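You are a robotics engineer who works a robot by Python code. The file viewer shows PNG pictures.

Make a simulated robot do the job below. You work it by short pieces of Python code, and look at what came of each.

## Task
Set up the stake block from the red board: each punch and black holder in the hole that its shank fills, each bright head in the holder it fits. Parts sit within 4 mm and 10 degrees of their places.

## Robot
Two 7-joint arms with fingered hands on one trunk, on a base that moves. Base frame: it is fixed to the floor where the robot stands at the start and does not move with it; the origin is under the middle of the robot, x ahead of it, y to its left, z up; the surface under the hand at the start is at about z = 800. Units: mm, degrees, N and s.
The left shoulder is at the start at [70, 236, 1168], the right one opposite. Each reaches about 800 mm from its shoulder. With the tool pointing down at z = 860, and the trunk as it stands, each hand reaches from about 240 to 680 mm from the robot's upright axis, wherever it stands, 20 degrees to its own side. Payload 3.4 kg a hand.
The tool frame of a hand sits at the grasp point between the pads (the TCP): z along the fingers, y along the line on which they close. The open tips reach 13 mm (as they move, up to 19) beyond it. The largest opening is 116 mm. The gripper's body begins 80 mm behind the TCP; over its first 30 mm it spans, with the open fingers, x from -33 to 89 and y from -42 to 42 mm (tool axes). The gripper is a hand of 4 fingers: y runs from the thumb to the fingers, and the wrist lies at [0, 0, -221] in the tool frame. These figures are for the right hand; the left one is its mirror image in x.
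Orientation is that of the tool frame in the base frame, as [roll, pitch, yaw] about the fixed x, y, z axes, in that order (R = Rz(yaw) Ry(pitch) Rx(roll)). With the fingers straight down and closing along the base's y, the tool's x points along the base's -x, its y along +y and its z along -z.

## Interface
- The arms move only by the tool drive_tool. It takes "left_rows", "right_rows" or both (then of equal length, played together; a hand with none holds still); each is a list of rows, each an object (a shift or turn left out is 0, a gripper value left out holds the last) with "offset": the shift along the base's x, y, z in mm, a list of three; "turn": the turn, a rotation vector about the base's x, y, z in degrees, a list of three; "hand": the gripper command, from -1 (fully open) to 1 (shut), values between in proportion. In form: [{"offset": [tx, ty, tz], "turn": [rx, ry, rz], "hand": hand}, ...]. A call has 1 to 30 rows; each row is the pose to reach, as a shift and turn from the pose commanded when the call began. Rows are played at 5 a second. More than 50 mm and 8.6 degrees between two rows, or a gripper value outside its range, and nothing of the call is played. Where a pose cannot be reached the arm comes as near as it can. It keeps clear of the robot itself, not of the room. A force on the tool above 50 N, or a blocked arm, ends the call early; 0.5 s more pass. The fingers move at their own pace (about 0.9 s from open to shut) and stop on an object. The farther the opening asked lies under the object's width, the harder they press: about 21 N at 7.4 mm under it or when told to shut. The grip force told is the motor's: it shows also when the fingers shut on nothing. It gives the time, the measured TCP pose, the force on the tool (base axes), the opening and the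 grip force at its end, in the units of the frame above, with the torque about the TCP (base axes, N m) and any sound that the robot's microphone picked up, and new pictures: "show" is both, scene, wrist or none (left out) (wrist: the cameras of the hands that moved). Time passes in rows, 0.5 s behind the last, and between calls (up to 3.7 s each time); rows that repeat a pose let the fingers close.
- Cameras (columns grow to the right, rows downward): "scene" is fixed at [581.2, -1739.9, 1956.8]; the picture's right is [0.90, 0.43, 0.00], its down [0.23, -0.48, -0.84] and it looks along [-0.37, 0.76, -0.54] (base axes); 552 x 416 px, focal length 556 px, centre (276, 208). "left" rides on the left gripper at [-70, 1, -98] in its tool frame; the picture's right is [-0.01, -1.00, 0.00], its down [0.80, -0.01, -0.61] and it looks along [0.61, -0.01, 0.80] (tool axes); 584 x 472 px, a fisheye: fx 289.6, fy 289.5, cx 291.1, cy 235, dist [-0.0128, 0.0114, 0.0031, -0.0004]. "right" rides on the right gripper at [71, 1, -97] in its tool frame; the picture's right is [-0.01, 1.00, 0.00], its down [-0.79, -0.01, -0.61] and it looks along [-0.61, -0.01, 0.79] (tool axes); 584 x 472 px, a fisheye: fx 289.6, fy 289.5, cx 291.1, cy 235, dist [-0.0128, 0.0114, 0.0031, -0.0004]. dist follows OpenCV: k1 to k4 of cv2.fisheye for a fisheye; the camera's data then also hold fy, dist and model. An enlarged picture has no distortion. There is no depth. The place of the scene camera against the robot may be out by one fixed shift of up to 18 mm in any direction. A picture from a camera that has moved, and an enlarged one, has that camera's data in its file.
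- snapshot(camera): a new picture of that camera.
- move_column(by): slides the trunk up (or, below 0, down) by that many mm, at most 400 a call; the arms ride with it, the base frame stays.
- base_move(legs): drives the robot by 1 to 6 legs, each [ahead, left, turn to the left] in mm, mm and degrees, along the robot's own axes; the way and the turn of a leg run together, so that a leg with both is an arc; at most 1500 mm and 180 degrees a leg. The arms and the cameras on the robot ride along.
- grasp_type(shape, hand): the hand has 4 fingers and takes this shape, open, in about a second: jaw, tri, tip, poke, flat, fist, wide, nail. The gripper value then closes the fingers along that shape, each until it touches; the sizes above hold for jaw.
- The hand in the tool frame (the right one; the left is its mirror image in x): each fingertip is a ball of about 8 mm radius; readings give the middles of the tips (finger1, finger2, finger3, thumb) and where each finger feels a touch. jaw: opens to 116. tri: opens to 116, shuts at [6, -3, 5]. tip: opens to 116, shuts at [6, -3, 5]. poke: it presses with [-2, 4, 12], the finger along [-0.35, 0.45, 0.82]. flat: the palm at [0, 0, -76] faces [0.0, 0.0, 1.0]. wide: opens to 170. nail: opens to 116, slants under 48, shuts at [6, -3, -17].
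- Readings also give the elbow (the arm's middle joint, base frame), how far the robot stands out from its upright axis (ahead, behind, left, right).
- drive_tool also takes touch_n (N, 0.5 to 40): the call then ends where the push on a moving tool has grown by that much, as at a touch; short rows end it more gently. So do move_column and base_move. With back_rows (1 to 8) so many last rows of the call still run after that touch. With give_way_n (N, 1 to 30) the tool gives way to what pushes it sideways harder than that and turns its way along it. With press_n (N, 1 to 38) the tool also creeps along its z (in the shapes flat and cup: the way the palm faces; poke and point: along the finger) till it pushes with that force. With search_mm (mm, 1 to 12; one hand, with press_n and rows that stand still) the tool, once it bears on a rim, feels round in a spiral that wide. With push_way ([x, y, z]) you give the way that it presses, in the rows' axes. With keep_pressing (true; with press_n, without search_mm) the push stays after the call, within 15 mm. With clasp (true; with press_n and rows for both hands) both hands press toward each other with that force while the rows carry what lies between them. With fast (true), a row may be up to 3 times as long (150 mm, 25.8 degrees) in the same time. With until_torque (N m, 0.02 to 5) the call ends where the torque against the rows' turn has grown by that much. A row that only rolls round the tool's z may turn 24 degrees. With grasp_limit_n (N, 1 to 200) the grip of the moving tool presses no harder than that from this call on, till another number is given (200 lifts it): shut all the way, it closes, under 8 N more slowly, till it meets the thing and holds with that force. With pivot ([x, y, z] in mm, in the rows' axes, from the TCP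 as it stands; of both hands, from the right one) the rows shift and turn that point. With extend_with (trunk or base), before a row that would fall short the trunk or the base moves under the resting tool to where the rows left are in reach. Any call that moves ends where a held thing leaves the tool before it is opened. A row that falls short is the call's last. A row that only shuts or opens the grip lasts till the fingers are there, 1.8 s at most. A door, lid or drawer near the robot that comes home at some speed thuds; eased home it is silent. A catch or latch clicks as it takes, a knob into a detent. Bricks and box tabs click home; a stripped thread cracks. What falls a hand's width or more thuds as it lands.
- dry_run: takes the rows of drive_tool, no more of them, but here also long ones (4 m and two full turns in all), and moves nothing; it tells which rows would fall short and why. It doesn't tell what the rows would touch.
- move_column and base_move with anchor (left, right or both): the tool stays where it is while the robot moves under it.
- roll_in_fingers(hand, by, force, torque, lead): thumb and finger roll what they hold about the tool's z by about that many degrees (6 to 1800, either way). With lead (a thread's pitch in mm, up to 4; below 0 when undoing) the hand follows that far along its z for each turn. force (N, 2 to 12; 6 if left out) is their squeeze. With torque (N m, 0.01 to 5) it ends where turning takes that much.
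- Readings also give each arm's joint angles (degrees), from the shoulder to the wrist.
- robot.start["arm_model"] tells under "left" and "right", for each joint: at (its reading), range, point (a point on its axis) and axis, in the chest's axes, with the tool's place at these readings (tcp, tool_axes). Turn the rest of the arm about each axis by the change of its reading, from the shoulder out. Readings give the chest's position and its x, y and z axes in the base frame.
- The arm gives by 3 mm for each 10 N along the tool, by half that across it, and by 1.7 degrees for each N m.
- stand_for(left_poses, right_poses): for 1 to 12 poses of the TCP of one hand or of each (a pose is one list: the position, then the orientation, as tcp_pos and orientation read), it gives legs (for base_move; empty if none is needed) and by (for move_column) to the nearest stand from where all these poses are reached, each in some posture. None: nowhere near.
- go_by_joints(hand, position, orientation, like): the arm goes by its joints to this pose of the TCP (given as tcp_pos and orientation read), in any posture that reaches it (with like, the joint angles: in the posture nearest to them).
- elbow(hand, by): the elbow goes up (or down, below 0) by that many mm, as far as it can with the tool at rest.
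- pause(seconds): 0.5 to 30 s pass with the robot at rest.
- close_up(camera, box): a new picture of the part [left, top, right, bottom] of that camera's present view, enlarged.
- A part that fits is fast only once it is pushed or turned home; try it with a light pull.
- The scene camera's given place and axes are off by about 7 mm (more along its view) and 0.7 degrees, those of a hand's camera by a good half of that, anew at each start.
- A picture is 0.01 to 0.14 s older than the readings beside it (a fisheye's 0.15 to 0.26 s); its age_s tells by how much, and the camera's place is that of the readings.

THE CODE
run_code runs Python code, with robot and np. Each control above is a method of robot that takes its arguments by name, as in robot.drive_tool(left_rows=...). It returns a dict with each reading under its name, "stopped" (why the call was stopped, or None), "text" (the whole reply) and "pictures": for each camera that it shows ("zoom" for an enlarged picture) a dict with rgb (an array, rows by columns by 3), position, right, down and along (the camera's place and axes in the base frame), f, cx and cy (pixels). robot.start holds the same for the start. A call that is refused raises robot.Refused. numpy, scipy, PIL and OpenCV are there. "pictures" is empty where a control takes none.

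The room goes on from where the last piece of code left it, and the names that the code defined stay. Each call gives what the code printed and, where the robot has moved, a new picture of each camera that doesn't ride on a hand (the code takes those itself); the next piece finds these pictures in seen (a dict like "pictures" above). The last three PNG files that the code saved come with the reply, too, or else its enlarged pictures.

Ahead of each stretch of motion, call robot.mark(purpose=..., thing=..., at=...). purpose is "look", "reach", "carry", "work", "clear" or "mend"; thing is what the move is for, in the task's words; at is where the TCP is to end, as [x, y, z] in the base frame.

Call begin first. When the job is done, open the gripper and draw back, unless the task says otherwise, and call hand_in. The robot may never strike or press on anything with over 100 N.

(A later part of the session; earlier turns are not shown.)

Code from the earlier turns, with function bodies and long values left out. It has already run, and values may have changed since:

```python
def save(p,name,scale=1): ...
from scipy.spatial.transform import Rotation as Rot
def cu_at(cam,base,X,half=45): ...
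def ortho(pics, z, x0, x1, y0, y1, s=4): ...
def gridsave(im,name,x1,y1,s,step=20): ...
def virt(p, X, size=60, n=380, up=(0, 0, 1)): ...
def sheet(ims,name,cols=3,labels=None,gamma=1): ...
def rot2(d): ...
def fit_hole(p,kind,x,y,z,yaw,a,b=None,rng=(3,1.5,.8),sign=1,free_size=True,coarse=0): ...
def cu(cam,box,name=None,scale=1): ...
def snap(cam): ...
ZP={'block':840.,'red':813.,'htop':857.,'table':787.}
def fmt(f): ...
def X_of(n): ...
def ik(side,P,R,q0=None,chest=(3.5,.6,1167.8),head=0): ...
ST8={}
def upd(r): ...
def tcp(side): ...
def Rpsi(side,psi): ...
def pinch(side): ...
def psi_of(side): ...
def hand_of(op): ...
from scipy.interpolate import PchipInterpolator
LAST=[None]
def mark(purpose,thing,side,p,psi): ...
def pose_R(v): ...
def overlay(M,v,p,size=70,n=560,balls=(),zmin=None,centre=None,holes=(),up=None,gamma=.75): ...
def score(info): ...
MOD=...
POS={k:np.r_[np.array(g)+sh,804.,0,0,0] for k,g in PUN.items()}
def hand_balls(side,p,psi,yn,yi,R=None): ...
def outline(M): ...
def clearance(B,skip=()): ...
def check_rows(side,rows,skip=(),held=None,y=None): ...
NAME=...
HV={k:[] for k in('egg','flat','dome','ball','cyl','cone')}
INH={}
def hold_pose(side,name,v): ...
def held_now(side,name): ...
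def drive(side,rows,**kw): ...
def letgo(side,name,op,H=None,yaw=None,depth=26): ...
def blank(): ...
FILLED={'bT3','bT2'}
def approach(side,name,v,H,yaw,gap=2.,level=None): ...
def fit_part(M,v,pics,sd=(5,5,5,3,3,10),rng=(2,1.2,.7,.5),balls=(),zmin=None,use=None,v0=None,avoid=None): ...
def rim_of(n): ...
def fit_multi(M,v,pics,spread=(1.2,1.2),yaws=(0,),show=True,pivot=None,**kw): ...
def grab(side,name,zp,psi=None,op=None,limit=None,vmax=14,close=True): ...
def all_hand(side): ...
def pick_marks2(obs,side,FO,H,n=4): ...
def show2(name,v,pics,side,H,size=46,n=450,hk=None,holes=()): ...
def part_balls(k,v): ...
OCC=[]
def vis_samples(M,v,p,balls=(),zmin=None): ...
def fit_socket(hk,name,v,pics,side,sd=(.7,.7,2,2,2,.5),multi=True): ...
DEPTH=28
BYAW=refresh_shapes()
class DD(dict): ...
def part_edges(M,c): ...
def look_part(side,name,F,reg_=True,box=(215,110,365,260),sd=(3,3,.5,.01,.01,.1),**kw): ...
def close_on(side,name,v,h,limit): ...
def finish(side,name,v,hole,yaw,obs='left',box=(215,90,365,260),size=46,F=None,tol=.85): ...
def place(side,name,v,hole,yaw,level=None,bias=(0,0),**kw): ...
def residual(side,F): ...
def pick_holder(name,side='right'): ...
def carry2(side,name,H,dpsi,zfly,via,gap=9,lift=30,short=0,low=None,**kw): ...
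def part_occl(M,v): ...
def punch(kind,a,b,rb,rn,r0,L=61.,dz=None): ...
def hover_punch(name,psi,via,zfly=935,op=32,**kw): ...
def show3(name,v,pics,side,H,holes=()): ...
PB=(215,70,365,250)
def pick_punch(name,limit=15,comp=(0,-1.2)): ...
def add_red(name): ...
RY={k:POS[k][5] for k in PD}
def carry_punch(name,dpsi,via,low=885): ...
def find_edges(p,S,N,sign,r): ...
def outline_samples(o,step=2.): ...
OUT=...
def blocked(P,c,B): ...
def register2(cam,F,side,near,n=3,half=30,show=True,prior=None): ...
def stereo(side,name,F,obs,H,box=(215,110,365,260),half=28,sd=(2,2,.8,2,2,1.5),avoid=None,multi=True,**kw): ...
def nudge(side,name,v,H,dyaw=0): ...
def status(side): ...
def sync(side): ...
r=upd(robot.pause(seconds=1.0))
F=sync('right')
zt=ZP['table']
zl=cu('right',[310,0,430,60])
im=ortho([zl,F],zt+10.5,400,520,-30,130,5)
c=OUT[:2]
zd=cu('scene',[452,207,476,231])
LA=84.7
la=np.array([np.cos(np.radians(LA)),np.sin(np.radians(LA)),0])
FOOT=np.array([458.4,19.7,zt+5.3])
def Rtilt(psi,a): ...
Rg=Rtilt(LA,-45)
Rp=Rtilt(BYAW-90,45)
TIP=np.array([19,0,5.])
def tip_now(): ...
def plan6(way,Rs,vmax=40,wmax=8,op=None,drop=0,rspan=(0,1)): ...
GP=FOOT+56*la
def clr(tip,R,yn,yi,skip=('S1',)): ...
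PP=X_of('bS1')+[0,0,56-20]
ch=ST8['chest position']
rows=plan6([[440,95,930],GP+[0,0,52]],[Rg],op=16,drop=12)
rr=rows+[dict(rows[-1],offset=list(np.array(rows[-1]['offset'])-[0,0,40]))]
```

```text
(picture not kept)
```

```python
blank()
P0,R0=tcp('right')
def row_to(tp,R): return dict(offset=[float(x) for x in tp-R@TIP-P0],turn=[float(x) for x in np.degrees(Rot.from_matrix(R@R0.T).as_rotvec())])
tx=robot.dry_run(right_rows=[row_to(GP+[0,0,40],Rg),row_to(GP,Rg),row_to(GP+[0,0,60],Rg),row_to(np.array([440,150,960]),Rtilt(45,0)),row_to(PP+[0,0,70],Rp),row_to(PP,Rp)])['text']; print(tx[:600])
if 'every row is in reach' in tx:
    mark('mend',NAME['S1'],'right',GP,LA)
    r=drive('right',rows); F=sync('right'); status('right'); print(r['right_elbow'],tip_now(),ST8['right_fingertips'],ST8['right_opening'])
    save(F,'a.png',1.3)
```

```text
every row is in reach
right fingertips at the last pose, as now bent (base frame): [[325.0, 223.0, 879.0], [299.0, 226.0, 851.0], [300.0, 237.0, 851.0], [325.0, 234.0, 880.0]]
r t 211.4 pinch [463.4  80.4 849.7] psi 85.0 F [-0.1, -0.3, 0.0] grip 0.1 q [  92   14 -122   77  -82  105  -92] y [15.0, -16.2]
[409.1, -37.4, 1170.3] [463.1  76.9 846.2] [[19.1, 15.0, 4.5], [-18.6, 16.2, 4.4], [-18.6, -15.9, 5.0], [19.0, -16.2, 4.3]] 16.2
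at 211 s; pictures: scene, a.png
```

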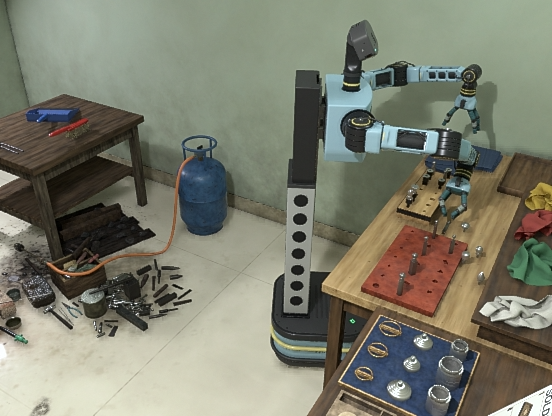

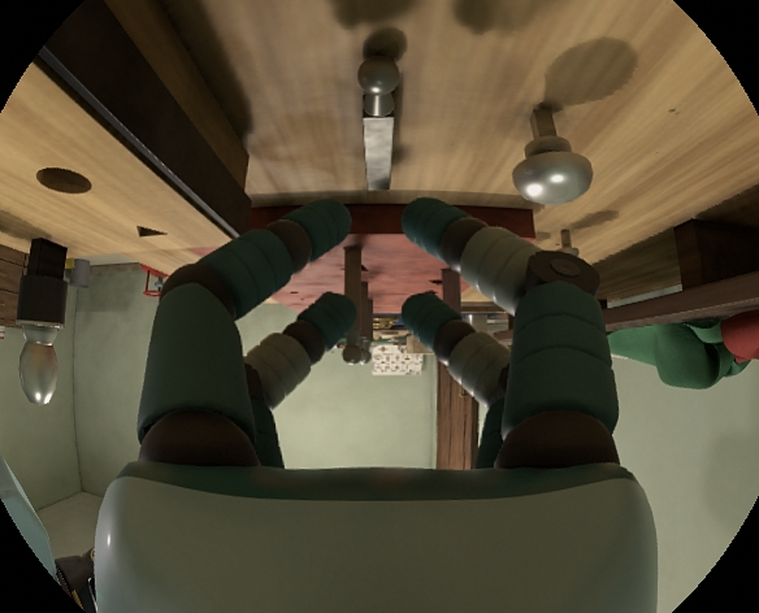

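```python
vL=np.r_[FOOT,89.2*la[0],89.2*la[1],LA]
vL,_,info=fit_part(MOD['S1'],vL,[zl],sd=(2,2,.1,1.5,.1,.1),rng=(1.5,.8,.5)); print(vL,info)
Zs=cu_at('right',F,FOOT+45*la,62); zd=cu_at('right',F,POS['dome'][:3]+[0,0,20],50); HV['dome'].append(zd); zo=cu_at('right',F,X_of('bO3'),35); 
w,sd,info=fit_part(MOD['S1'],vL,[Zs],sd=(3,2,2,.05,.05,.05),rng=(3,2,1,.6,.4)); print(w,sd,info,'shift',w[:3]-vL[:3])
g=fit_hole(zo,'round',*X_of('bO3'),0,18.2,coarse=4,free_size=False); print(fmt(g),X_of('bO3'))
sheet([overlay(MOD['S1'],w,Zs,n=400,size=50),overlay(MOD['dome'],POS['dome'],zd,n=400,size=50)],'a.png',2)
```

```text
[458.4  19.8 803.3   8.5  88.8  84.7] {'0foot': '12/21', '0sh': '7/19', '0side': '83/90', '0sil': '23/44'}
[458.6  19.  803.    8.4  88.8  84.7] [0.  0.2 0.2 0.  0.  0. ] {'0foot': '14/14', '0sh': '20/21', '0side': '56/60', '0sil': '34/50'} shift [ 0.1 -0.7 -0.3]
x=379.83 y=124.65 z=841.97 yaw=0.00 a=18.20 q=0.67 [378.5 124.5 842. ]
at 211 s; pictures: a.png
```

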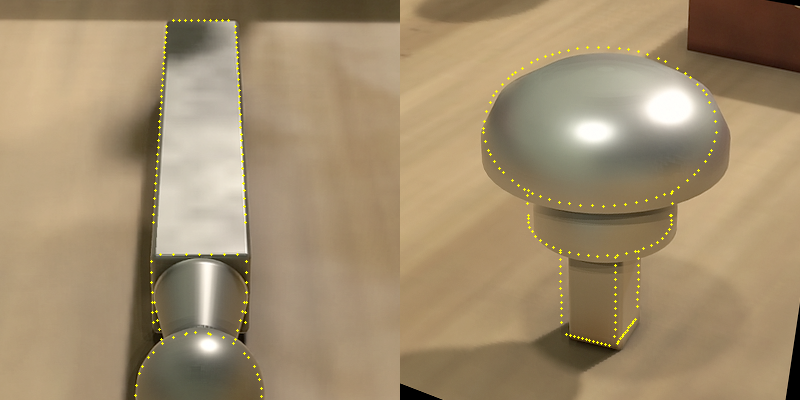

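```python
blank()
vL=w.copy(); G=vL[:3]+55*la; G[2]=zt+9.2; G[0]+=.5; d=G-tip_now(); print(d)
zs=list(np.linspace(0,d[2]+4,9)[1:])+[d[2]+2.5,d[2]+1,d[2]-.5,d[2]-2,d[2]-3]
rows=[dict(offset=[float(d[0]*min(1,(i+1)/3)),float(d[1]*min(1,(i+1)/3)),float(z)]) for i,z in enumerate(zs)]
r=drive('right',rows,touch_n=2.5); F=sync('right'); status('right'); print(tip_now(),r['right_ft_torque'],[l for l in r['text'].split('\n') if 'right_touch' in l])
Zs=cu('right',[200,130,390,290]); B=[(b[:3],b[3]) for b in all_hand('right')]
w,sd,info=fit_part(MOD['S1'],vL,[Zs],sd=(3,2,2,.05,.05,.05),rng=(2,1,.6,.4),balls=B); print(w,info); print('tips in the part frame',pose_R(w).T@(tip_now()-w[:3]), 'tip height over axis',tip_now()[2]-(w[:3]+pose_R(w)@[0,0,55])[2])
FO=snap('left'); zo=cu_at('left',FO,G+[0,0,15],25)
sheet([overlay(MOD['S1'],w,Zs,n=450,size=70,centre=G,balls=B),virt(zo,G+[0,0,15],120,450)['rgb']],'a.png',2)
```

```text
[  1.   -3.1 -39. ]
STOP: stopped in row 12 (right hand): the force on the tool changed by as much as was asked; the
r t 214.3 pinch [464.9  76.5 812. ] psi 85.1 F [0.3, 0.4, -0.4] grip 0.1 q [  87   12 -124   73  -84  102  -93] y [15.6, -16.2]
[464.6  73.  808.5] [-0.01, 0.02, 0.01] []
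[457.6  19.2 803.2   8.5  88.8  84.7] {'0foot': '11/12', '0sh': '18/18', '0side': '48/60', '0sil': '33/40'}
tips in the part frame [-4.5 -1.8 54.3] tip height over axis 4.489999920631362
at 214 s; pictures: scene, a.png
```

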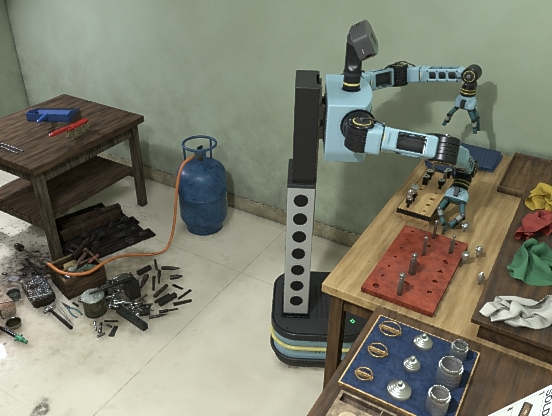

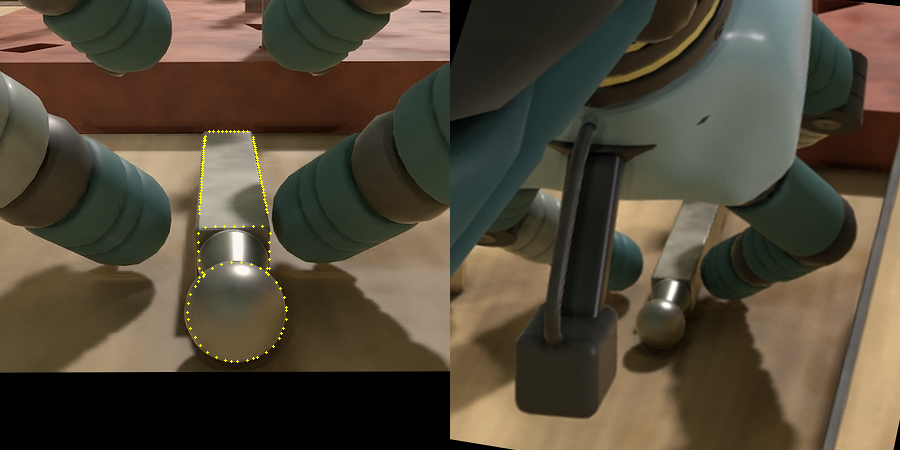

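```python
blank()
d=[-1.3,0,-1.4]
r=drive('right',[dict(offset=d)]+[dict(offset=d,hand=1.0)]*6,grasp_limit_n=200); F=sync('right'); status('right'); print(tip_now(),ST8['right_fingertips'],[l for l in r['text'].split('\n') if 'right_touch' in l])
Zs=cu('right',[200,130,390,290]); B=[(b[:3],b[3]) for b in all_hand('right')]
w2,sd,info=fit_part(MOD['S1'],w,[Zs],sd=(3,2,2,1.5,1.5,3),rng=(2,1,.6,.4),balls=B); print(w2,info); print('tips in the part frame',pose_R(w2).T@(tip_now()-w2[:3]))
sheet([overlay(MOD['S1'],w2,Zs,n=450,size=50,centre=G,balls=B)],'a.png',1)
```

```text
r t 216.2 pinch [462.8  76.  811.8] psi 84.8 F [2.0, -0.1, 3.3] grip 21.0 q [  87   12 -124   73  -84  101  -93] y [12.9, -8.0]
[462.5  72.5 808.2] [[19.0, 12.9, 4.7], [-18.4, 4.6, 4.3], [-18.9, -4.6, 4.3], [18.9, -8.0, 3.7]] ['right_touch: [[18.8, 8.7, 6.5], -, -, [18.4, -4.1, 3.7]]']
[457.4  16.1 802.7  10.9  89.2  85.8] {'0foot': '15/20', '0sh': '11/13', '0side': '29/47', '0sil': '28/40'}
tips in the part frame [-5.4  1.9 56.6]
at 216 s; pictures: scene, a.png
```

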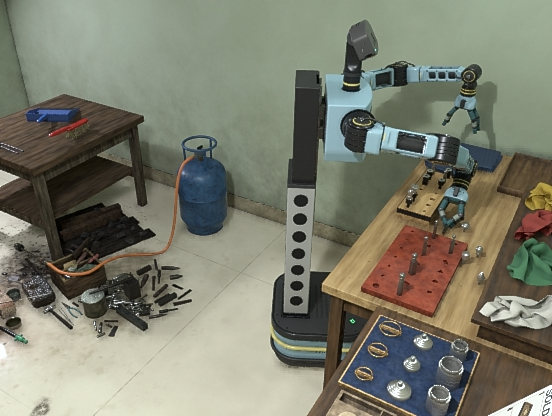

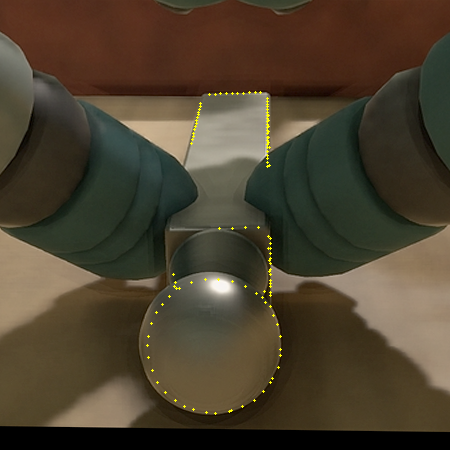

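```python
blank()
r=drive('right',[dict(offset=[.5,0,z]) for z in(2,5,9,12,12)]); F=sync('right'); status('right'); print(tip_now(),ST8['right_fingertips'],[l for l in r['text'].split('\n') if 'right_touch' in l])
Zs=cu('right',[200,130,390,290]); B=[(b[:3],b[3]) for b in all_hand('right')]
u=w.copy(); u[:3]+=tip_now()-np.array([464.6,73,808.5])+[1.8,0,.5]
best=[]
for dt in(0,-4,-8,4):
  for dx in(-1.5,0,1.5):
    uu=u.copy(); uu[3:5]*=1+dt/89.2; uu[:3]+=(pose_R(u)-pose_R(uu))@[0,0,55]+[dx,0,0]
    w2,sd,info=fit_part(MOD['S1'],uu,[Zs],sd=(3,2,2,3,3,4),rng=(2,1,.6,.4),balls=B); best.append((score(info),w2,info))
best.sort(key=lambda a:-a[0]); print(best[0],best[1][:2]); w2=best[0][1]; print('tips in the part frame',pose_R(w2).T@(tip_now()-w2[:3]))
FO=snap('left'); zo=cu_at('left',FO,tip_now(),18)
sheet([overlay(MOD['S1'],w2,Zs,n=450,size=50,centre=tip_now(),balls=B),overlay(MOD['S1'],w2,zo,n=450,size=70,centre=tip_now())],'a.png',2)
```

```text
r t 217.8 pinch [462.4  75.5 821.6] psi 85.0 F [0.8, -0.7, -0.8] grip 20.3 q [  89   13 -123   75  -84  102  -93] y [12.9, -8.0]
[462.1  72.  818.1] [[19.0, 12.9, 4.7], [-19.6, 6.7, 3.1], [-18.9, -4.6, 4.3], [18.9, -8.0, 3.7]] ['right_touch: [[19.5, 6.4, 3.3], -, -, [18.4, -4.0, 3.6]]']
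(np.float64(0.8421052631578947), array([456.6,  20.9, 810.8,  11. ,  85.1,  84.7]), {'0foot': '17/18', '0sh': '16/17', '0side': '27/42', '0sil': '36/37'}) (np.float64(0.8333333333333334), array([456.6,  20.9, 810.9,  11. ,  85.1,  84.7]))
tips in the part frame [-3.4  1.3 51.8]
at 218 s; pictures: scene, a.png
```

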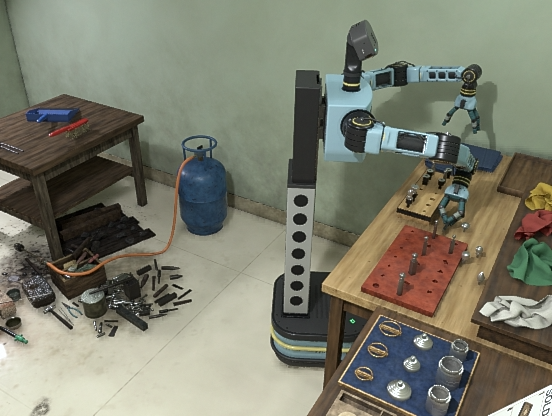

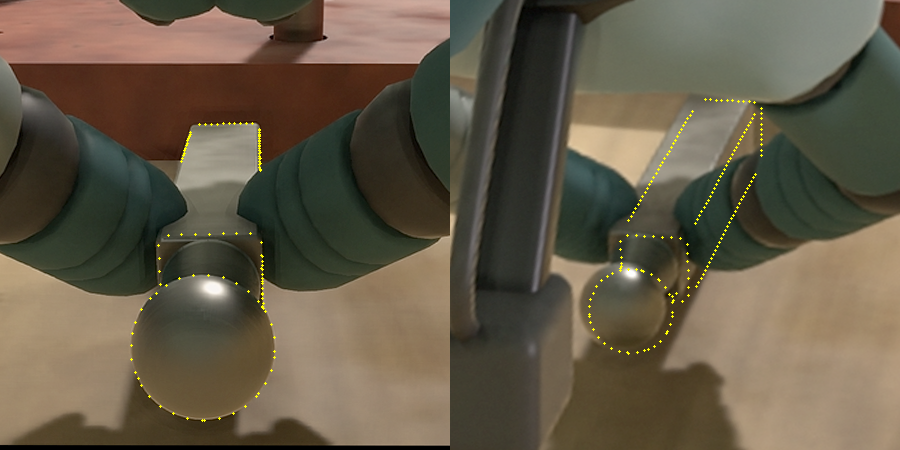

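```python
blank()
hold_pose('right','S1',w2); t_,Rt_=INH['S1']; POS['S1']=np.r_[900,900,0,0,0,0]
cands=[Rot.from_euler('z',BYAW+k*90,degrees=True).as_matrix()@Rt_.T for k in range(4)]; Rq=max(cands,key=lambda R:np.trace(R@Rp.T)); print(Rq.round(2))
H=X_of('bS1'); tipT=H+[0,0,11]-Rq@t_+Rq@TIP; print(tipT)
p=tip_now(); rows=plan6([p+[2,0,45],[455,95,925],[385,185,960],tipT+[0,0,14]],[Rq],drop=14,vmax=36,wmax=7,rspan=(.12,.93))
P0,R0=tcp('right'); worstc=[]
for w_ in rows:
    R=Rot.from_rotvec(np.radians(w_['turn'])).as_matrix()@R0; P=P0+w_['offset']; Bp=np.array([np.r_[P+R@(t_+Rt_@[0,0,z]),7] for z in(6,20,40,60,78)])
    c=clearance(Bp,('S1',)); worstc.append(min((round(v,1),k) for k,v in c.items()))
print(len(rows),check_rows('right',[dict(w_,hand=1.) for w_ in rows],('S1',)),sorted(worstc)[:6]); tx=robot.dry_run(right_rows=rows)['text']; print(tx[:400])
```

```text
[[ 0.8 -0.1  0.6]
 [-0.1 -1.  -0.1]
 [ 0.7  0.  -0.8]]
[324.3 231.7 904.7]
25 [(6.1, 'block', 0), (31.4, 'Hsq', 23), (48.8, 'flat', 17)] [(10.0, 'block'), (10.0, 'block'), (11.8, 'block'), (14.9, 'block'), (18.2, 'table'), (19.1, 'block')]
every row is in reach
right fingertips at the last pose, as now bent (base frame): [[324.0, 219.0, 907.0], [294.0, 228.0, 883.0], [296.0, 238.0, 882.0], [326.0, 240.0, 907.0]]
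at 218 s; pictures: scene, a.png
```

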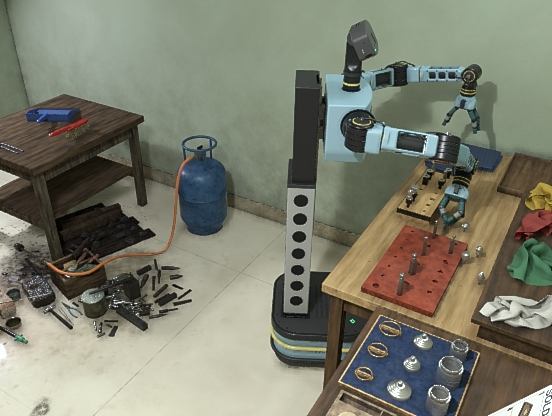

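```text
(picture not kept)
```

```python
blank()
mark('mend',NAME['S1'],'right',H+[0,0,36],-6)
r=drive('right',rows); F=sync('right'); status('right'); print(r['right_elbow'])
if not r['stopped']:
    SB_=(205,150,375,320)
    v,pics=stereo('right','S1',F,'left',H,box=SB_,sd=(3,3,3,4,4,4),avoid=rim_of('bS1'),half=34); show3('S1',v,pics,'right',H,['bS1'])
save(F,'b.png')
```

```text
r t 223.0 pinch [323.  231.4 909.1] psi -6.1 F [0.3, 0.0, -0.2] grip 21.1 q [ 103  -13 -116  111 -106   96   63] y [12.9, -9.2]
[351.0, 72.6, 1221.4]
right on ['bO1', 'bS3', 'bO3', 'edge', 'edge', 'edge', 'edge'] adj [ 0.77  1.56 -1.72  0.1  -0.09 -0.  ] inliers 1.00 sd [0.18 0.24 0.06]
left on ['bS3', 'bO3', 'bT1', 'edge', 'edge', 'edge', 'edge'] adj [ 0.82  2.51  0.94  0.17 -0.1  -0.09] inliers 0.87 sd [0.39 0.17 0.33]
0.74 [325.81 229.07 852.86   2.83  -0.95 -10.61]
0.70 [326.64 229.25 852.64   2.29  -1.09  -4.99]
{'0foot': '4/15', '0sh': '11/13', '0side': '22/42', '0sil': '8/9', '1sh': '6/20', '1side': '80/81', '1sil': '34/44'}
carried [327.78 228.99 855.2    0.2   -0.2   -6.14] 
fitted  [325.81 229.07 852.86   2.83  -0.95 -10.61] 
err [-1.72 -1.02 10.9 ]
at 223 s; pictures: scene, a.png, b.png
```

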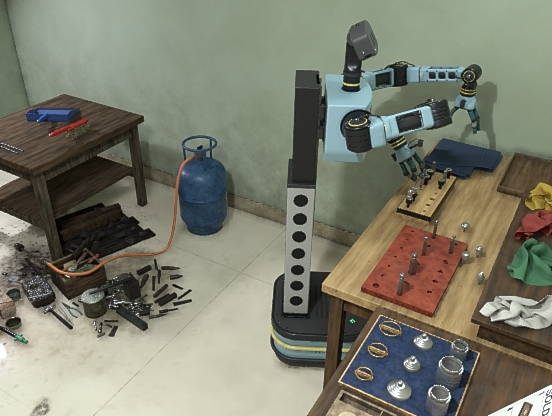

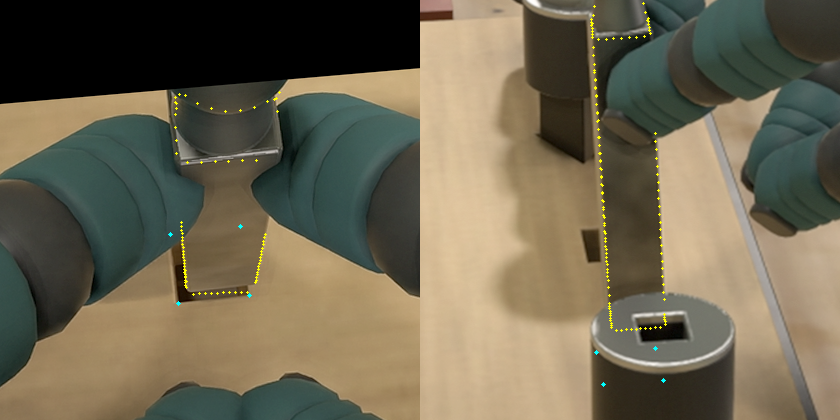

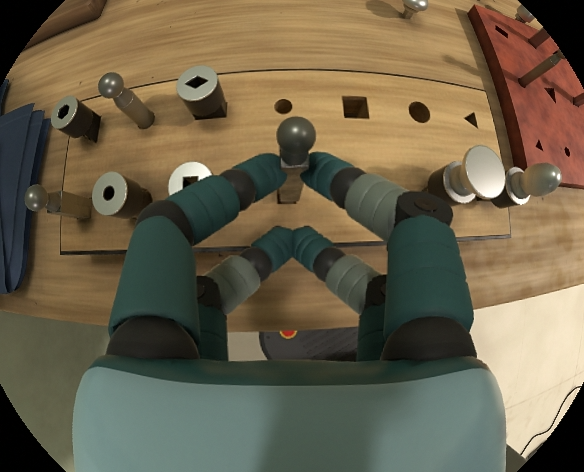

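```python
SB_=(232,105,352,225)
Z=cu('right',SB_); B=[(b[:3],b[3]-1.5) for b in all_hand('right')]
OCC[:]=[part_occl(MOD[k],POS[k]) for k in('Hsq','Hround','S2')]
v=fit_multi(MOD['S1'],v,[Z,pics[1]],sd=(3,3,3,4,4,4),balls=B,spread=(.8,.8),yaws=(0,3,6),avoid=rim_of('bS1')); OCC[:]=[]
sheet([overlay(MOD['S1'],v,Z,n=620,size=46,centre=H+[0,0,52],balls=B,holes=['bS1']),overlay(MOD['S1'],v,pics[1],n=620,size=95,centre=H+[0,0,50],balls=B)],'a.png',2)
```

```text
0.74 [325.83 228.96 852.94   2.85  -0.55 -10.77]
0.72 [326.56 229.   852.79   2.41  -0.61  -4.76]
{'0foot': '3/13', '0sh': '17/18', '0side': '18/53', '0sil': '39/40', '1sh': '8/21', '1side': '80/82', '1sil': '36/44'}
at 223 s; pictures: a.png
```

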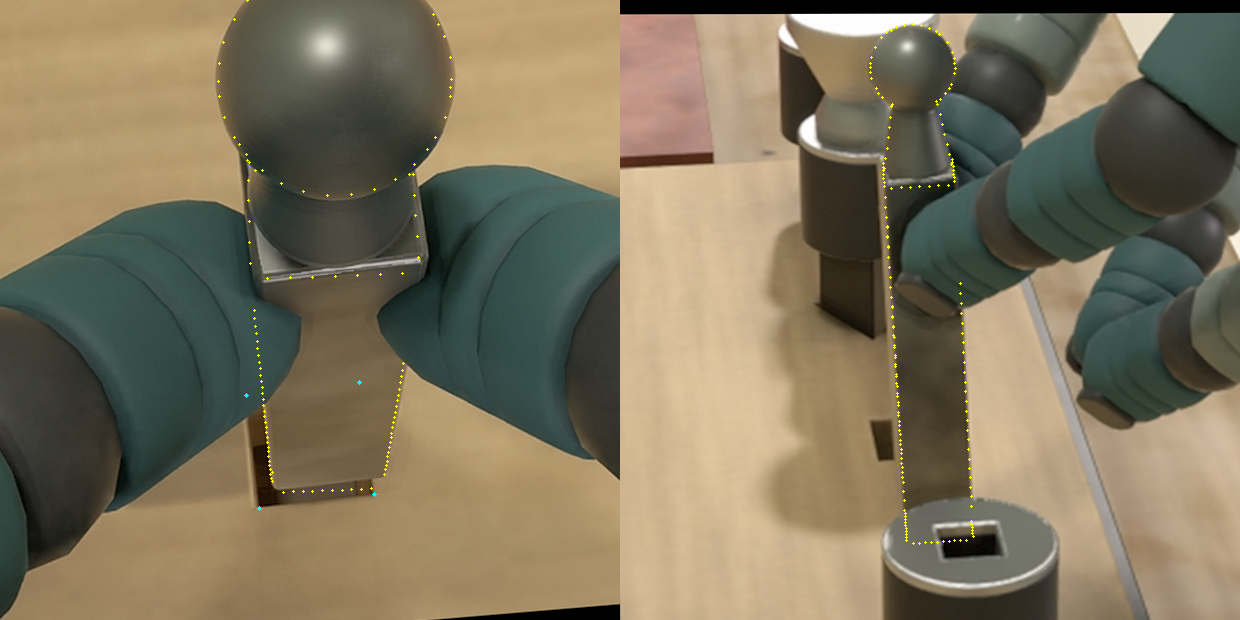

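```python
OCC[:]=[part_occl(MOD[k],POS[k]) for k in('Hsq','Hround','S2')]
v,sd,info=fit_part(MOD['S1'],[326.6,229,852.8,2.4,-.6,-6],[Z,pics[1]],sd=(1,1,2,2,2,.4),balls=B,rng=(.6,.4,.3),avoid=rim_of('bS1')); OCC[:]=[]
with np.printoptions(precision=2): print(v,sd,info,H)
sheet([overlay(MOD['S1'],v,Z,n=500,size=36,centre=H+[0,0,42],balls=B,holes=['bS1']),overlay(MOD['S1'],v,pics[1],n=500,size=70,centre=H+[0,0,45],balls=B)],'a.png',2)
hold_pose('right','S1',v); P,R=tcp('right'); print('pinch above foot',pose_R(v).T@(tip_now()-v[:3]),'idle tips',P+R@[-19,0,4])
```

```text
[326.54 228.96 852.82   2.42  -0.47  -5.49] [0.04 0.03 0.05 0.04 0.05 0.17] {'0foot': '14/20', '0sh': '18/19', '0side': '30/80', '0sil': '36/37', '1sh': '3/20', '1side': '71/81', '1sil': '38/45'} [327.53 230.09 841.97]
pinch above foot [-4.3  1.5 54. ] idle tips [295.4 233.6 883. ]
at 223 s; pictures: a.png
```

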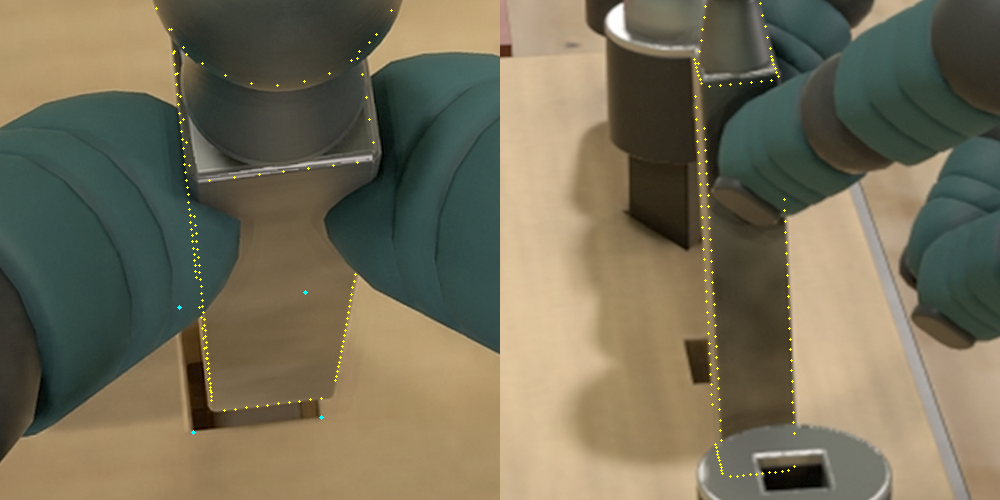

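```python
blank()
F=approach('right','S1',v,H,BYAW-90,gap=2.6,level=True)
v,pics=stereo('right','S1',F,'left',H,box=SB_,sd=(.6,.6,.4,.6,.6,.5),avoid=rim_of('bS1'),half=34,multi=False)
B=[(b[:3],b[3]-1.5) for b in all_hand('right')]
sheet([overlay(MOD['S1'],v,pics[0],n=450,size=36,centre=H+[0,0,30],balls=B,holes=['bS1']),overlay(MOD['S1'],v,pics[1],n=450,size=70,centre=H+[0,0,45],balls=B)],'a.png',2)
```

```text
r t 224.3 pinch [321.7 234.7 902.3] psi -6.5 F [0.2, -0.4, -0.1] grip 20.9 q [ 102  -16 -118  109 -106   97   65] y [11.1, -9.2]
right on ['bO1', 'bS3', 'bO3', 'edge', 'edge', 'edge', 'edge'] adj [ 1.88  1.77 -0.69  0.08  0.01 -0.02] inliers 0.99 sd [0.18 0.22 0.06]
left on ['bS3', 'bO3', 'bT1', 'edge', 'edge', 'edge', 'edge'] adj [ 1.01  2.51  1.15  0.17 -0.12 -0.1 ] inliers 0.84 sd [0.4  0.18 0.34]
0.75 {'0foot': '19/19', '0sh': '15/15', '0side': '19/40', '0sil': '29/37', '1sh': '5/19', '1side': '61/70', '1sil': '35/43'}
carried [327.38 230.53 845.27  -0.19  -0.03  -5.96] 
fitted  [327.26 230.53 845.34  -0.12   0.14  -5.66] 
err [-0.27  0.44  3.37]
at 224 s; pictures: scene, a.png
```

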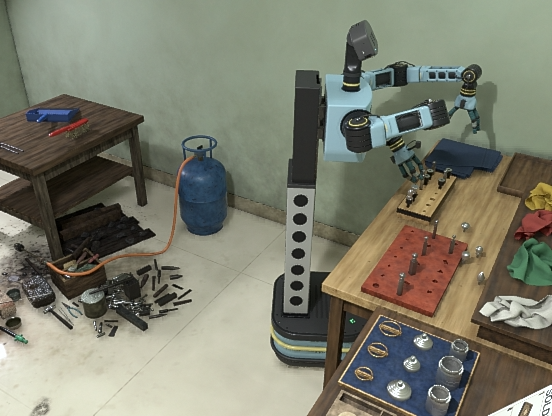

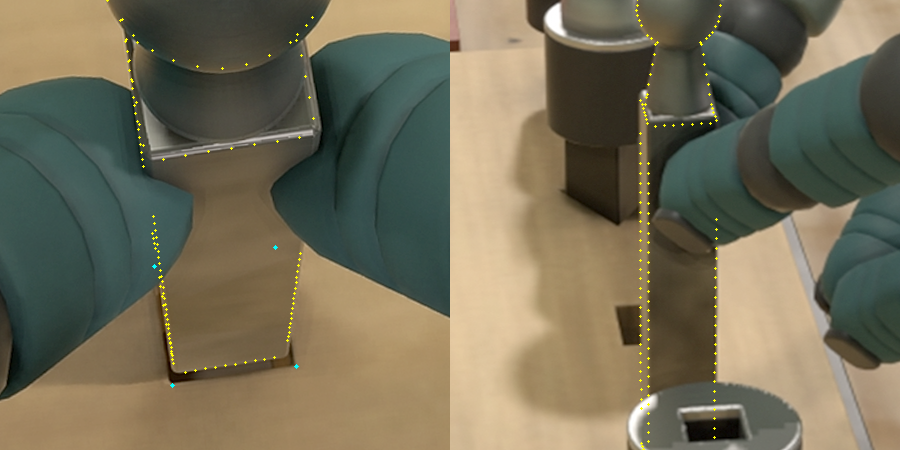

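```python
blank()
hold_pose('right','S1',v); gap=v[2]-H[2]; e=H[:2]-v[:2]
rows=[dict(offset=[float(e[0]),float(e[1]),float(z-gap)]) for z in(2.6,2,.6,-1,-3.2,-8,-12.5,-15,-16)]
r=drive('right',rows,touch_n=3); F=sync('right'); status('right'); w_=held_now('right','S1'); print(w_,'depth',H[2]-w_[2])
if H[2]-w_[2]>12:
    F=letgo('right','S1',19,H,BYAW-90,DEPTH); FILLED.add('bS1')
    FO=snap('left'); zo=cu_at('left',FO,H+[0,0,35],30); sheet([overlay(MOD['S1'],POS['S1'],zo,n=450,size=90,centre=H+[0,0,35],zmin=880)],'a.png',1)
```

```text
r t 226.4 pinch [321.8 235.  883. ] psi -6.4 F [0.1, -0.7, -0.7] grip 20.8 q [ 100  -17 -120  107 -108   95   66] y [11.1, -9.2]
[329.3 232.4 825.4  -0.1   0.1  -5.6] depth 16.516151243356035
r t 227.8 pinch [320.9 235.  883.5] psi -6.3 F [-0.1, -1.1, 2.4] grip 0.1 q [ 100  -17 -120  107 -108   95   66] y [18.1, -18.2]
at 228 s; pictures: scene, a.png
```

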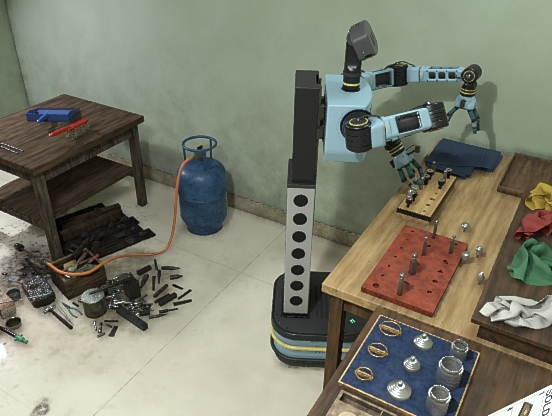

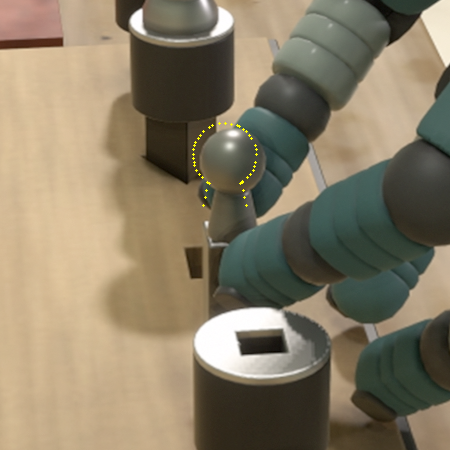

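```python
blank()
RY['S1']=2.; 
T=POS['O1']; zt_=T[2]+MOD['O1']['zc']; mark('reach',NAME['O1'],'right',[T[0],T[1],zt_+5],-6)
p=tip_now(); rows=plan6([p+[-4,0,30],[335,190,950],[415,10,945],[T[0],T[1],zt_+24+12]],[Rpsi('right',-6)],drop=12,op=26,rspan=(.15,.9))
rows[0]['hand']=rows[1]['hand']=hand_of(19); c=check_rows('right',rows); print(len(rows),c); tx=robot.dry_run(right_rows=rows)['text']; assert 'every row is in reach' in tx,tx
r=drive('right',rows); F=sync('right'); status('right')
def look_punch(name,F,half=62,close=False):
    register2('right',F,'right',POS[name],n=4); M=MOD[name]; rnd=M['kind']=='round'
    Zp=cu('right',[215,80,365,250]) if close else cu_at('right',F,POS[name][:3]+[0,0,55],half); B=[(b[:3],b[3]) for b in all_hand('right')]
    v=fit_multi(M,POS[name],[Zp],sd=(.7,.7,.4,1,1,.01 if rnd else 2),spread=(.7,.7),balls=B,zmin=ZP['red']+1); POS[name]=v
    P,R=tcp('right'); c=v[:3]+pose_R(v)@[0,0,M['zc']]
    with np.printoptions(precision=2): print('ball - tips (tool axes)',R.T@(c-P)-TIP)
    sheet([overlay(M,v,Zp,n=340,size=50,centre=v[:3]+[0,0,58],balls=B,zmin=ZP['red'])],'a.png',1); return v
v=look_punch('O1',F)
F=grab('right','O1',v[2]+MOD['O1']['zc']+5+2.5,close=False); v=look_punch('O1',F,close=True)
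```

```text
16 [(1.2, 'S1', 0), (17.6, 'O1', 14), (20.5, 'flat', 4), (20.9, 'egg', 5)]
r t 231.7 pinch [436.9 -47.7 913.8] psi -5.8 F [-0.4, -0.2, -0.3] grip 0.1 q [ 112   82 -121  134  -94   81  -11] y [21.2, -20.8]
right on ['rT3', 'rhT', 'rR3', 'rO2', 'edge'] adj [ 2.3   1.18 -0.19  0.03 -0.06  0.01] inliers 0.98 sd [0.25 0.25 0.2 ]
0.86 [435.59 -48.02 808.97  -0.42   0.14  -0.03]
{'0ring': '12/29', '0sil': '101/102'}
ball - tips (tool axes) [-1.11 -1.81 22.09]
clear [(60.5, 'T1', 2)]
r t 232.9 pinch [435.  -46.9 895.2] psi -5.7 F [-0.5, -0.9, -0.8] grip 0.1 q [ 109   81 -122  134  -97   78  -10] y [21.2, -20.8]
[]
right on ['rT3', 'rhT', 'rhX', 'rR3', 'edge'] adj [ 0.65  0.31 -0.6  -0.02 -0.03  0.12] inliers 1.00 sd [0.31 0.19 0.18]
0.86 [435.81 -47.87 809.56  -0.59   0.17  -0.03]
{'0ring': '15/31', '0sil': '104/108'}
ball - tips (tool axes) [0.02 0.05 2.76]
at 233 s; pictures: scene, a.png
```

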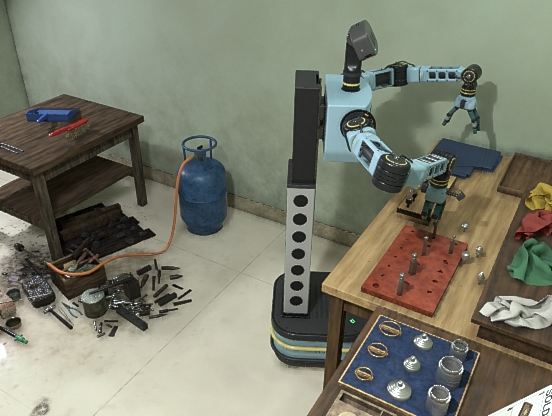

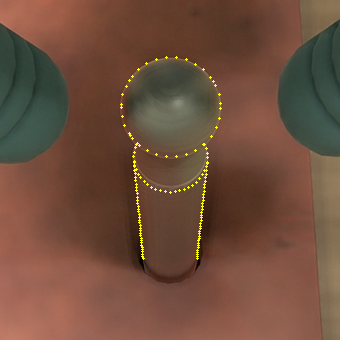

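```python
blank()
def pick_shank(name,h=55,limit=12,comp=(0,0)):
    M=MOD[name]; rnd=M['kind']=='round'; sv=POS[name].copy(); POS[name][:2]+=comp
    try: F=grab('right',name,POS[name][2]+h+5,limit=limit,vmax=12)
    finally: POS[name]=sv
    register2('right',F,'right',POS[name],n=4); Z=cu('right',[215,100,365,270]); B=[(b[:3],b[3]) for b in all_hand('right')]
    v=fit_multi(M,POS[name],[Z],sd=(.5,.5,.7,1.5,1.5,.01 if rnd else 3),spread=(.6,.6),balls=B,zmin=ZP['red']+1); hold_pose('right',name,v)
    P,R=tcp('right'); c=v[:3]+pose_R(v)@[0,0,h]
    with np.printoptions(precision=2): print('axis - tips (tool axes)',R.T@(c-P)-TIP,ST8['right_fingertips'][::3])
    sheet([overlay(M,v,Z,n=340,size=50,centre=v[:3]+[0,0,52],balls=B,zmin=ZP['red'])],'a.png',1); return F,v
F,v=pick_shank('O1')
```

```text
clear [(38.5, 'red', 3), (59.6, 'T1', 0)]
r t 235.9 pinch [434.9 -46.9 869.3] psi -5.9 F [-1.0, -0.8, 0.0] grip 11.9 q [ 105   80 -124  132 -101   74   -9] y [7.6, -13.1]
['right_touch: [[18.0, 3.4, 5.0], -, -, [19.1, -7.9, 3.2]]']
right on ['rT3', 'rhX', 'rR3', 'rO2', 'edge'] adj [ 1.49 -0.36  0.06  0.05 -0.05 -0.02] inliers 0.98 sd [0.18 0.16 0.19]
0.85 [436.03 -47.44 810.62   0.09   1.36  -0.03]
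0.64 [436.11 -47.29 809.26  -1.26   1.14  -0.03]
{'0ring': '12/23', '0sil': '87/93'}
axis - tips (tool axes) [ 0.82 -2.25 -1.58] [[19.0, 7.6, 4.7], [18.3, -13.1, 3.2]]
at 236 s; pictures: scene, a.png
```

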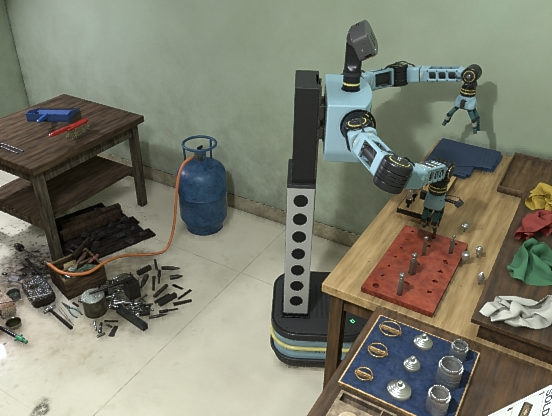

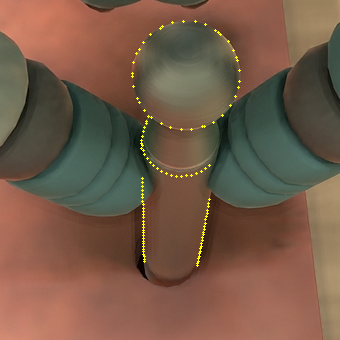

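```python
blank()
PS=(215,100,365,270)
def carry_punch(name,dpsi,via,zfly=912,low=885,box=PB,lift=28,pre=1,vmax=42):
    hole='b'+name; H=X_of(hole); rnd=MOD[name]['kind']=='round'
    F=carry2('right',name,H,dpsi,zfly,via,lift=lift,low=low,pre=pre,gap=10,vmax=vmax); add_red(name)
    if LAST[0]['stopped']: raise Exception('stopped')
    v,pics=stereo('right',name,F,'left',H,box=box,sd=(3,3,1.2,2.5,2.5,.01 if rnd else 4),avoid=rim_of(hole),half=34); show3(name,v,pics,'right',H,[hole])
    P,R=tcp('right'); w=pose_R(v).T@(tip_now()-v[:3]); print('axis - tips',R.T@(v[:3]+pose_R(v)@[0,0,w[2]]-P)-TIP,'h %.1f'%w[2]); return F,v
add_red('S1')
F,v=carry_punch('O1',0,[[422,40],[402,150]],zfly=866,low=866,box=PS,vmax=38)
```

```text
16 rows; clear [(10.0, 'held-block', 13), (14.1, 'S1', 13), (31.8, 'flat', 6), (37.3, 'held-red', 2)]
r t 240.2 pinch [387.5 225.6 909.9] psi -5.8 F [-0.1, 0.6, -1.0] grip 11.9 q [ 100   20 -107  105  -85   74   21] y [7.6, -13.1]
right on ['bS3', 'bO3', 'bT1', 'edge', 'edge', 'edge', 'edge'] adj [ 2.04 -0.19 -0.72 -0.18 -0.14  0.02] inliers 0.86 sd [0.2  0.18 0.08]
left on ['rO1', 'rT3', 'edge', 'edge', 'edge', 'edge'] adj [1.18 1.47 0.12 0.08 0.03 0.06] inliers 0.86 sd [0.23 0.15 0.37]
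0.83 [387.09 226.38 850.92   0.79  -0.49  -0.03]
{'0foot': '15/17', '0ring': '15/20', '0sil': '86/101', '1sil': '40/51'}
carried [388.43 224.68 852.15   0.23   1.36  -0.03] 
fitted  [387.09 226.38 850.92   0.79  -0.49  -0.03] 
err [-1.95  2.69  8.95]
axis - tips [ 0.  -2.1 -0. ] h 54.7
at 240 s; pictures: scene, a.png
```

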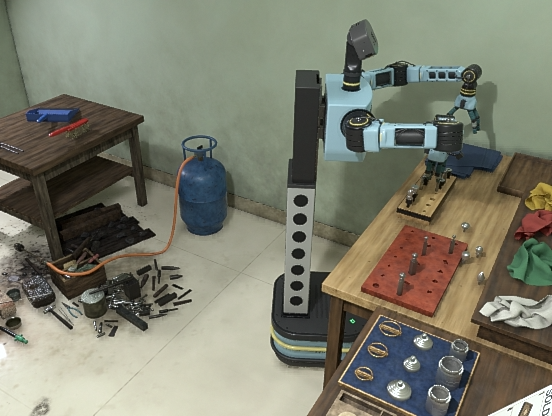

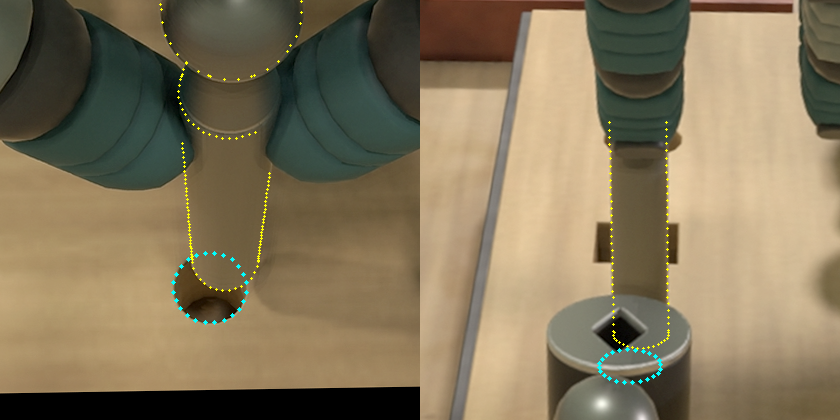

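```python
blank()
print(v, X_of('bO1'))
v,d=place('right','O1',v,'bO1',0,box=PS,size=40)
print(v,d)
```

```text
[387.1 226.4 850.9   0.8  -0.5  -0. ] [389.  223.7 842. ]
r t 241.6 pinch [389.5 223.3 902.2] psi -5.8 F [0.6, -0.1, -1.2] grip 11.8 q [  99   20 -108  105  -86   73   21] y [7.6, -13.1]
right on ['bS3', 'bO3', 'bT1', 'edge', 'edge', 'edge', 'edge'] adj [ 3.18  1.15 -2.79 -0.18 -0.11  0.  ] inliers 0.88 sd [0.19 0.17 0.08]
left on ['rO1', 'rT3', 'edge', 'edge', 'edge', 'edge'] adj [1.17 1.79 0.08 0.1  0.04 0.09] inliers 0.85 sd [0.23 0.15 0.37]
0.73 {'0foot': '14/17', '0ring': '7/20', '0sil': '78/102', '1sil': '36/46'}
carried [389.14 222.83 845.67   0.79  -0.5   -0.03] 
fitted  [389.01 223.06 845.38   0.75  -0.54  -0.03] 
err [-0.03 -0.62  3.41]
clear [(-1.2, 'Hdia', 13), (10.3, 'S1', 6)]
STOP: stopped in row 14 (right hand): the force on the tool changed by as much as was asked; the
r t 244.9 pinch [390.1 222.7 873.1] psi -5.8 F [-0.6, 0.2, 0.1] grip 12.3 q [  96   18 -111  104  -90   71   22] y [7.6, -13.1]
rows 14 foot [390.7 224.6 813.1  -0.4   0.3   0.1] depth 28.8
SEATED
[389.  223.1 845.4   0.7  -0.5  -0. ] 28.836272566437856
at 245 s; pictures: scene, a.png
```

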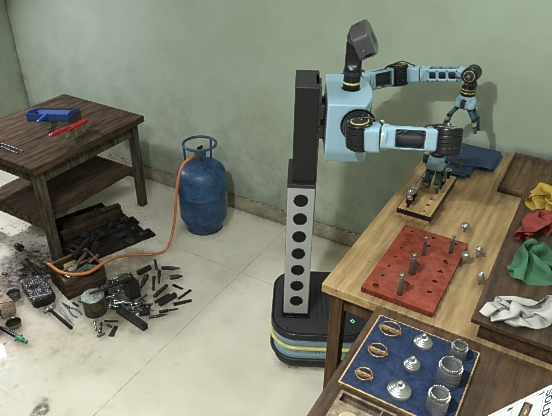

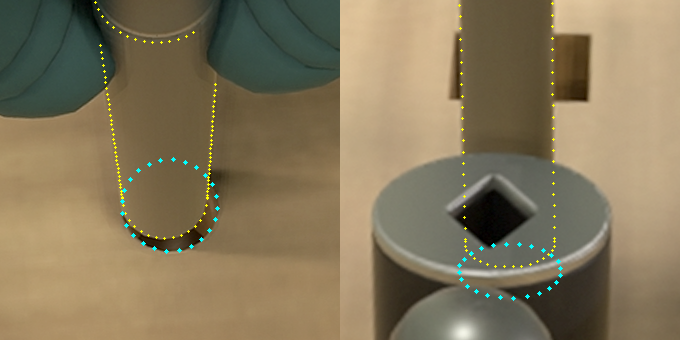

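```python
import inspect
blank()
F=sync('right'); status('right') if False else None
print({k:np.round(POS[k],1) for k in POS})
```

```text
{'O1': array([389. , 223.1, 845.4,   0.7,  -0.5,  -0. ]), 'T1': array([ 422.3, -163.2,  808.4,    0. ,    0.2,  -11.9]), 'O2': array([399.5, 322.9, 814. ,   0. ,   0. ,   0. ]), 'S3': array([ 410. , -278.3,  808.5,    0. ,    0.4,   46.4]), 'O3': array([ 397.6, -393.6,  808.5,    0.3,    0.5,   -1.4]), 'R1': array([ 503.9, -113.1,  808.1,   -0. ,   -0.2,   43.1]), 'S2': array([343.3, 379. , 814. ,   0. ,   0. ,  83.9]), 'S1': array([327.5, 230.1, 814. ,   0. ,   0. ,  -6.1]), 'Hround': array([338. , 329.4, 814. ,   0. ,   0. ,   0. ]), 'egg': array([311.5,  81.6, 864.4,   0. ,   0. ,  83.5]), 'flat': array([317. , 131.1, 864. ,   0. ,   0. ,  84. ]), 'dome': array([526.5,  67.9, 798. ,   0. ,   0. ,   0. ]), 'ball': array([589.5, -71.4, 798. ,  -0. ,   0. ,   0. ]), 'cyl': array([ 552.6, -123.5,  798. ,    0. ,   -0. ,   57.6]), 'cone': array([ 613.7, -214.7,  798. ,    0. ,   -0. ,  116.5]), 'Hsq': array([332.8, 279.7, 814. ,   0. ,   0. ,  83.9]), 'Hdia': array([394.3, 273.2, 814. ,   0. ,   0. ,  83.9]), 'Hrect': array([311.5,  81.9, 814.4,   0. ,  -0.3,  84. ]), 'Htri': array([317. , 131.1, 814. ,   0.5,   0.1,  84.1]), 'Hhex': array([403.9, 373.1, 814. ,   0. ,   0. , -35.8])}
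at 245 s; pictures: a.png
```

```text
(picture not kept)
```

```python
blank()
p=pinch('right'); ps=psi_of('right')
for yy in (10,12,14,16,18,20):
    c=clearance(hand_balls('right',p,ps,yy,yy),('O1',)); print(yy,sorted([(round(c[k],1),k) for k in c])[:3])
print(outline(MOD['Hdia'])[::8])
```

```text
10 [(5.6, 'Hdia'), (11.2, 'S1'), (13.4, 'Hsq')]
12 [(5.1, 'Hdia'), (11.9, 'S1'), (13.1, 'Hsq')]
14 [(4.2, 'Hdia'), (12.5, 'Hsq'), (12.8, 'S1')]
16 [(2.0, 'Hdia'), (11.4, 'Hsq'), (13.7, 'S1')]
18 [(1.2, 'Hdia'), (10.8, 'Hsq'), (14.8, 'S1')]
20 [(-0.2, 'Hdia'), (10.0, 'Hsq'), (16.0, 'S1')]
[[ 0.  12.1]
 [ 8.  12.1]
 [16.  12.1]
 [24.  12.1]
 [32.  12.1]
 [40.  12.1]
 [47.6 12.5]
 [55.6 12.5]
 [63.6 12.5]
 [66.   6.5]]
at 245 s; pictures: a.png
```

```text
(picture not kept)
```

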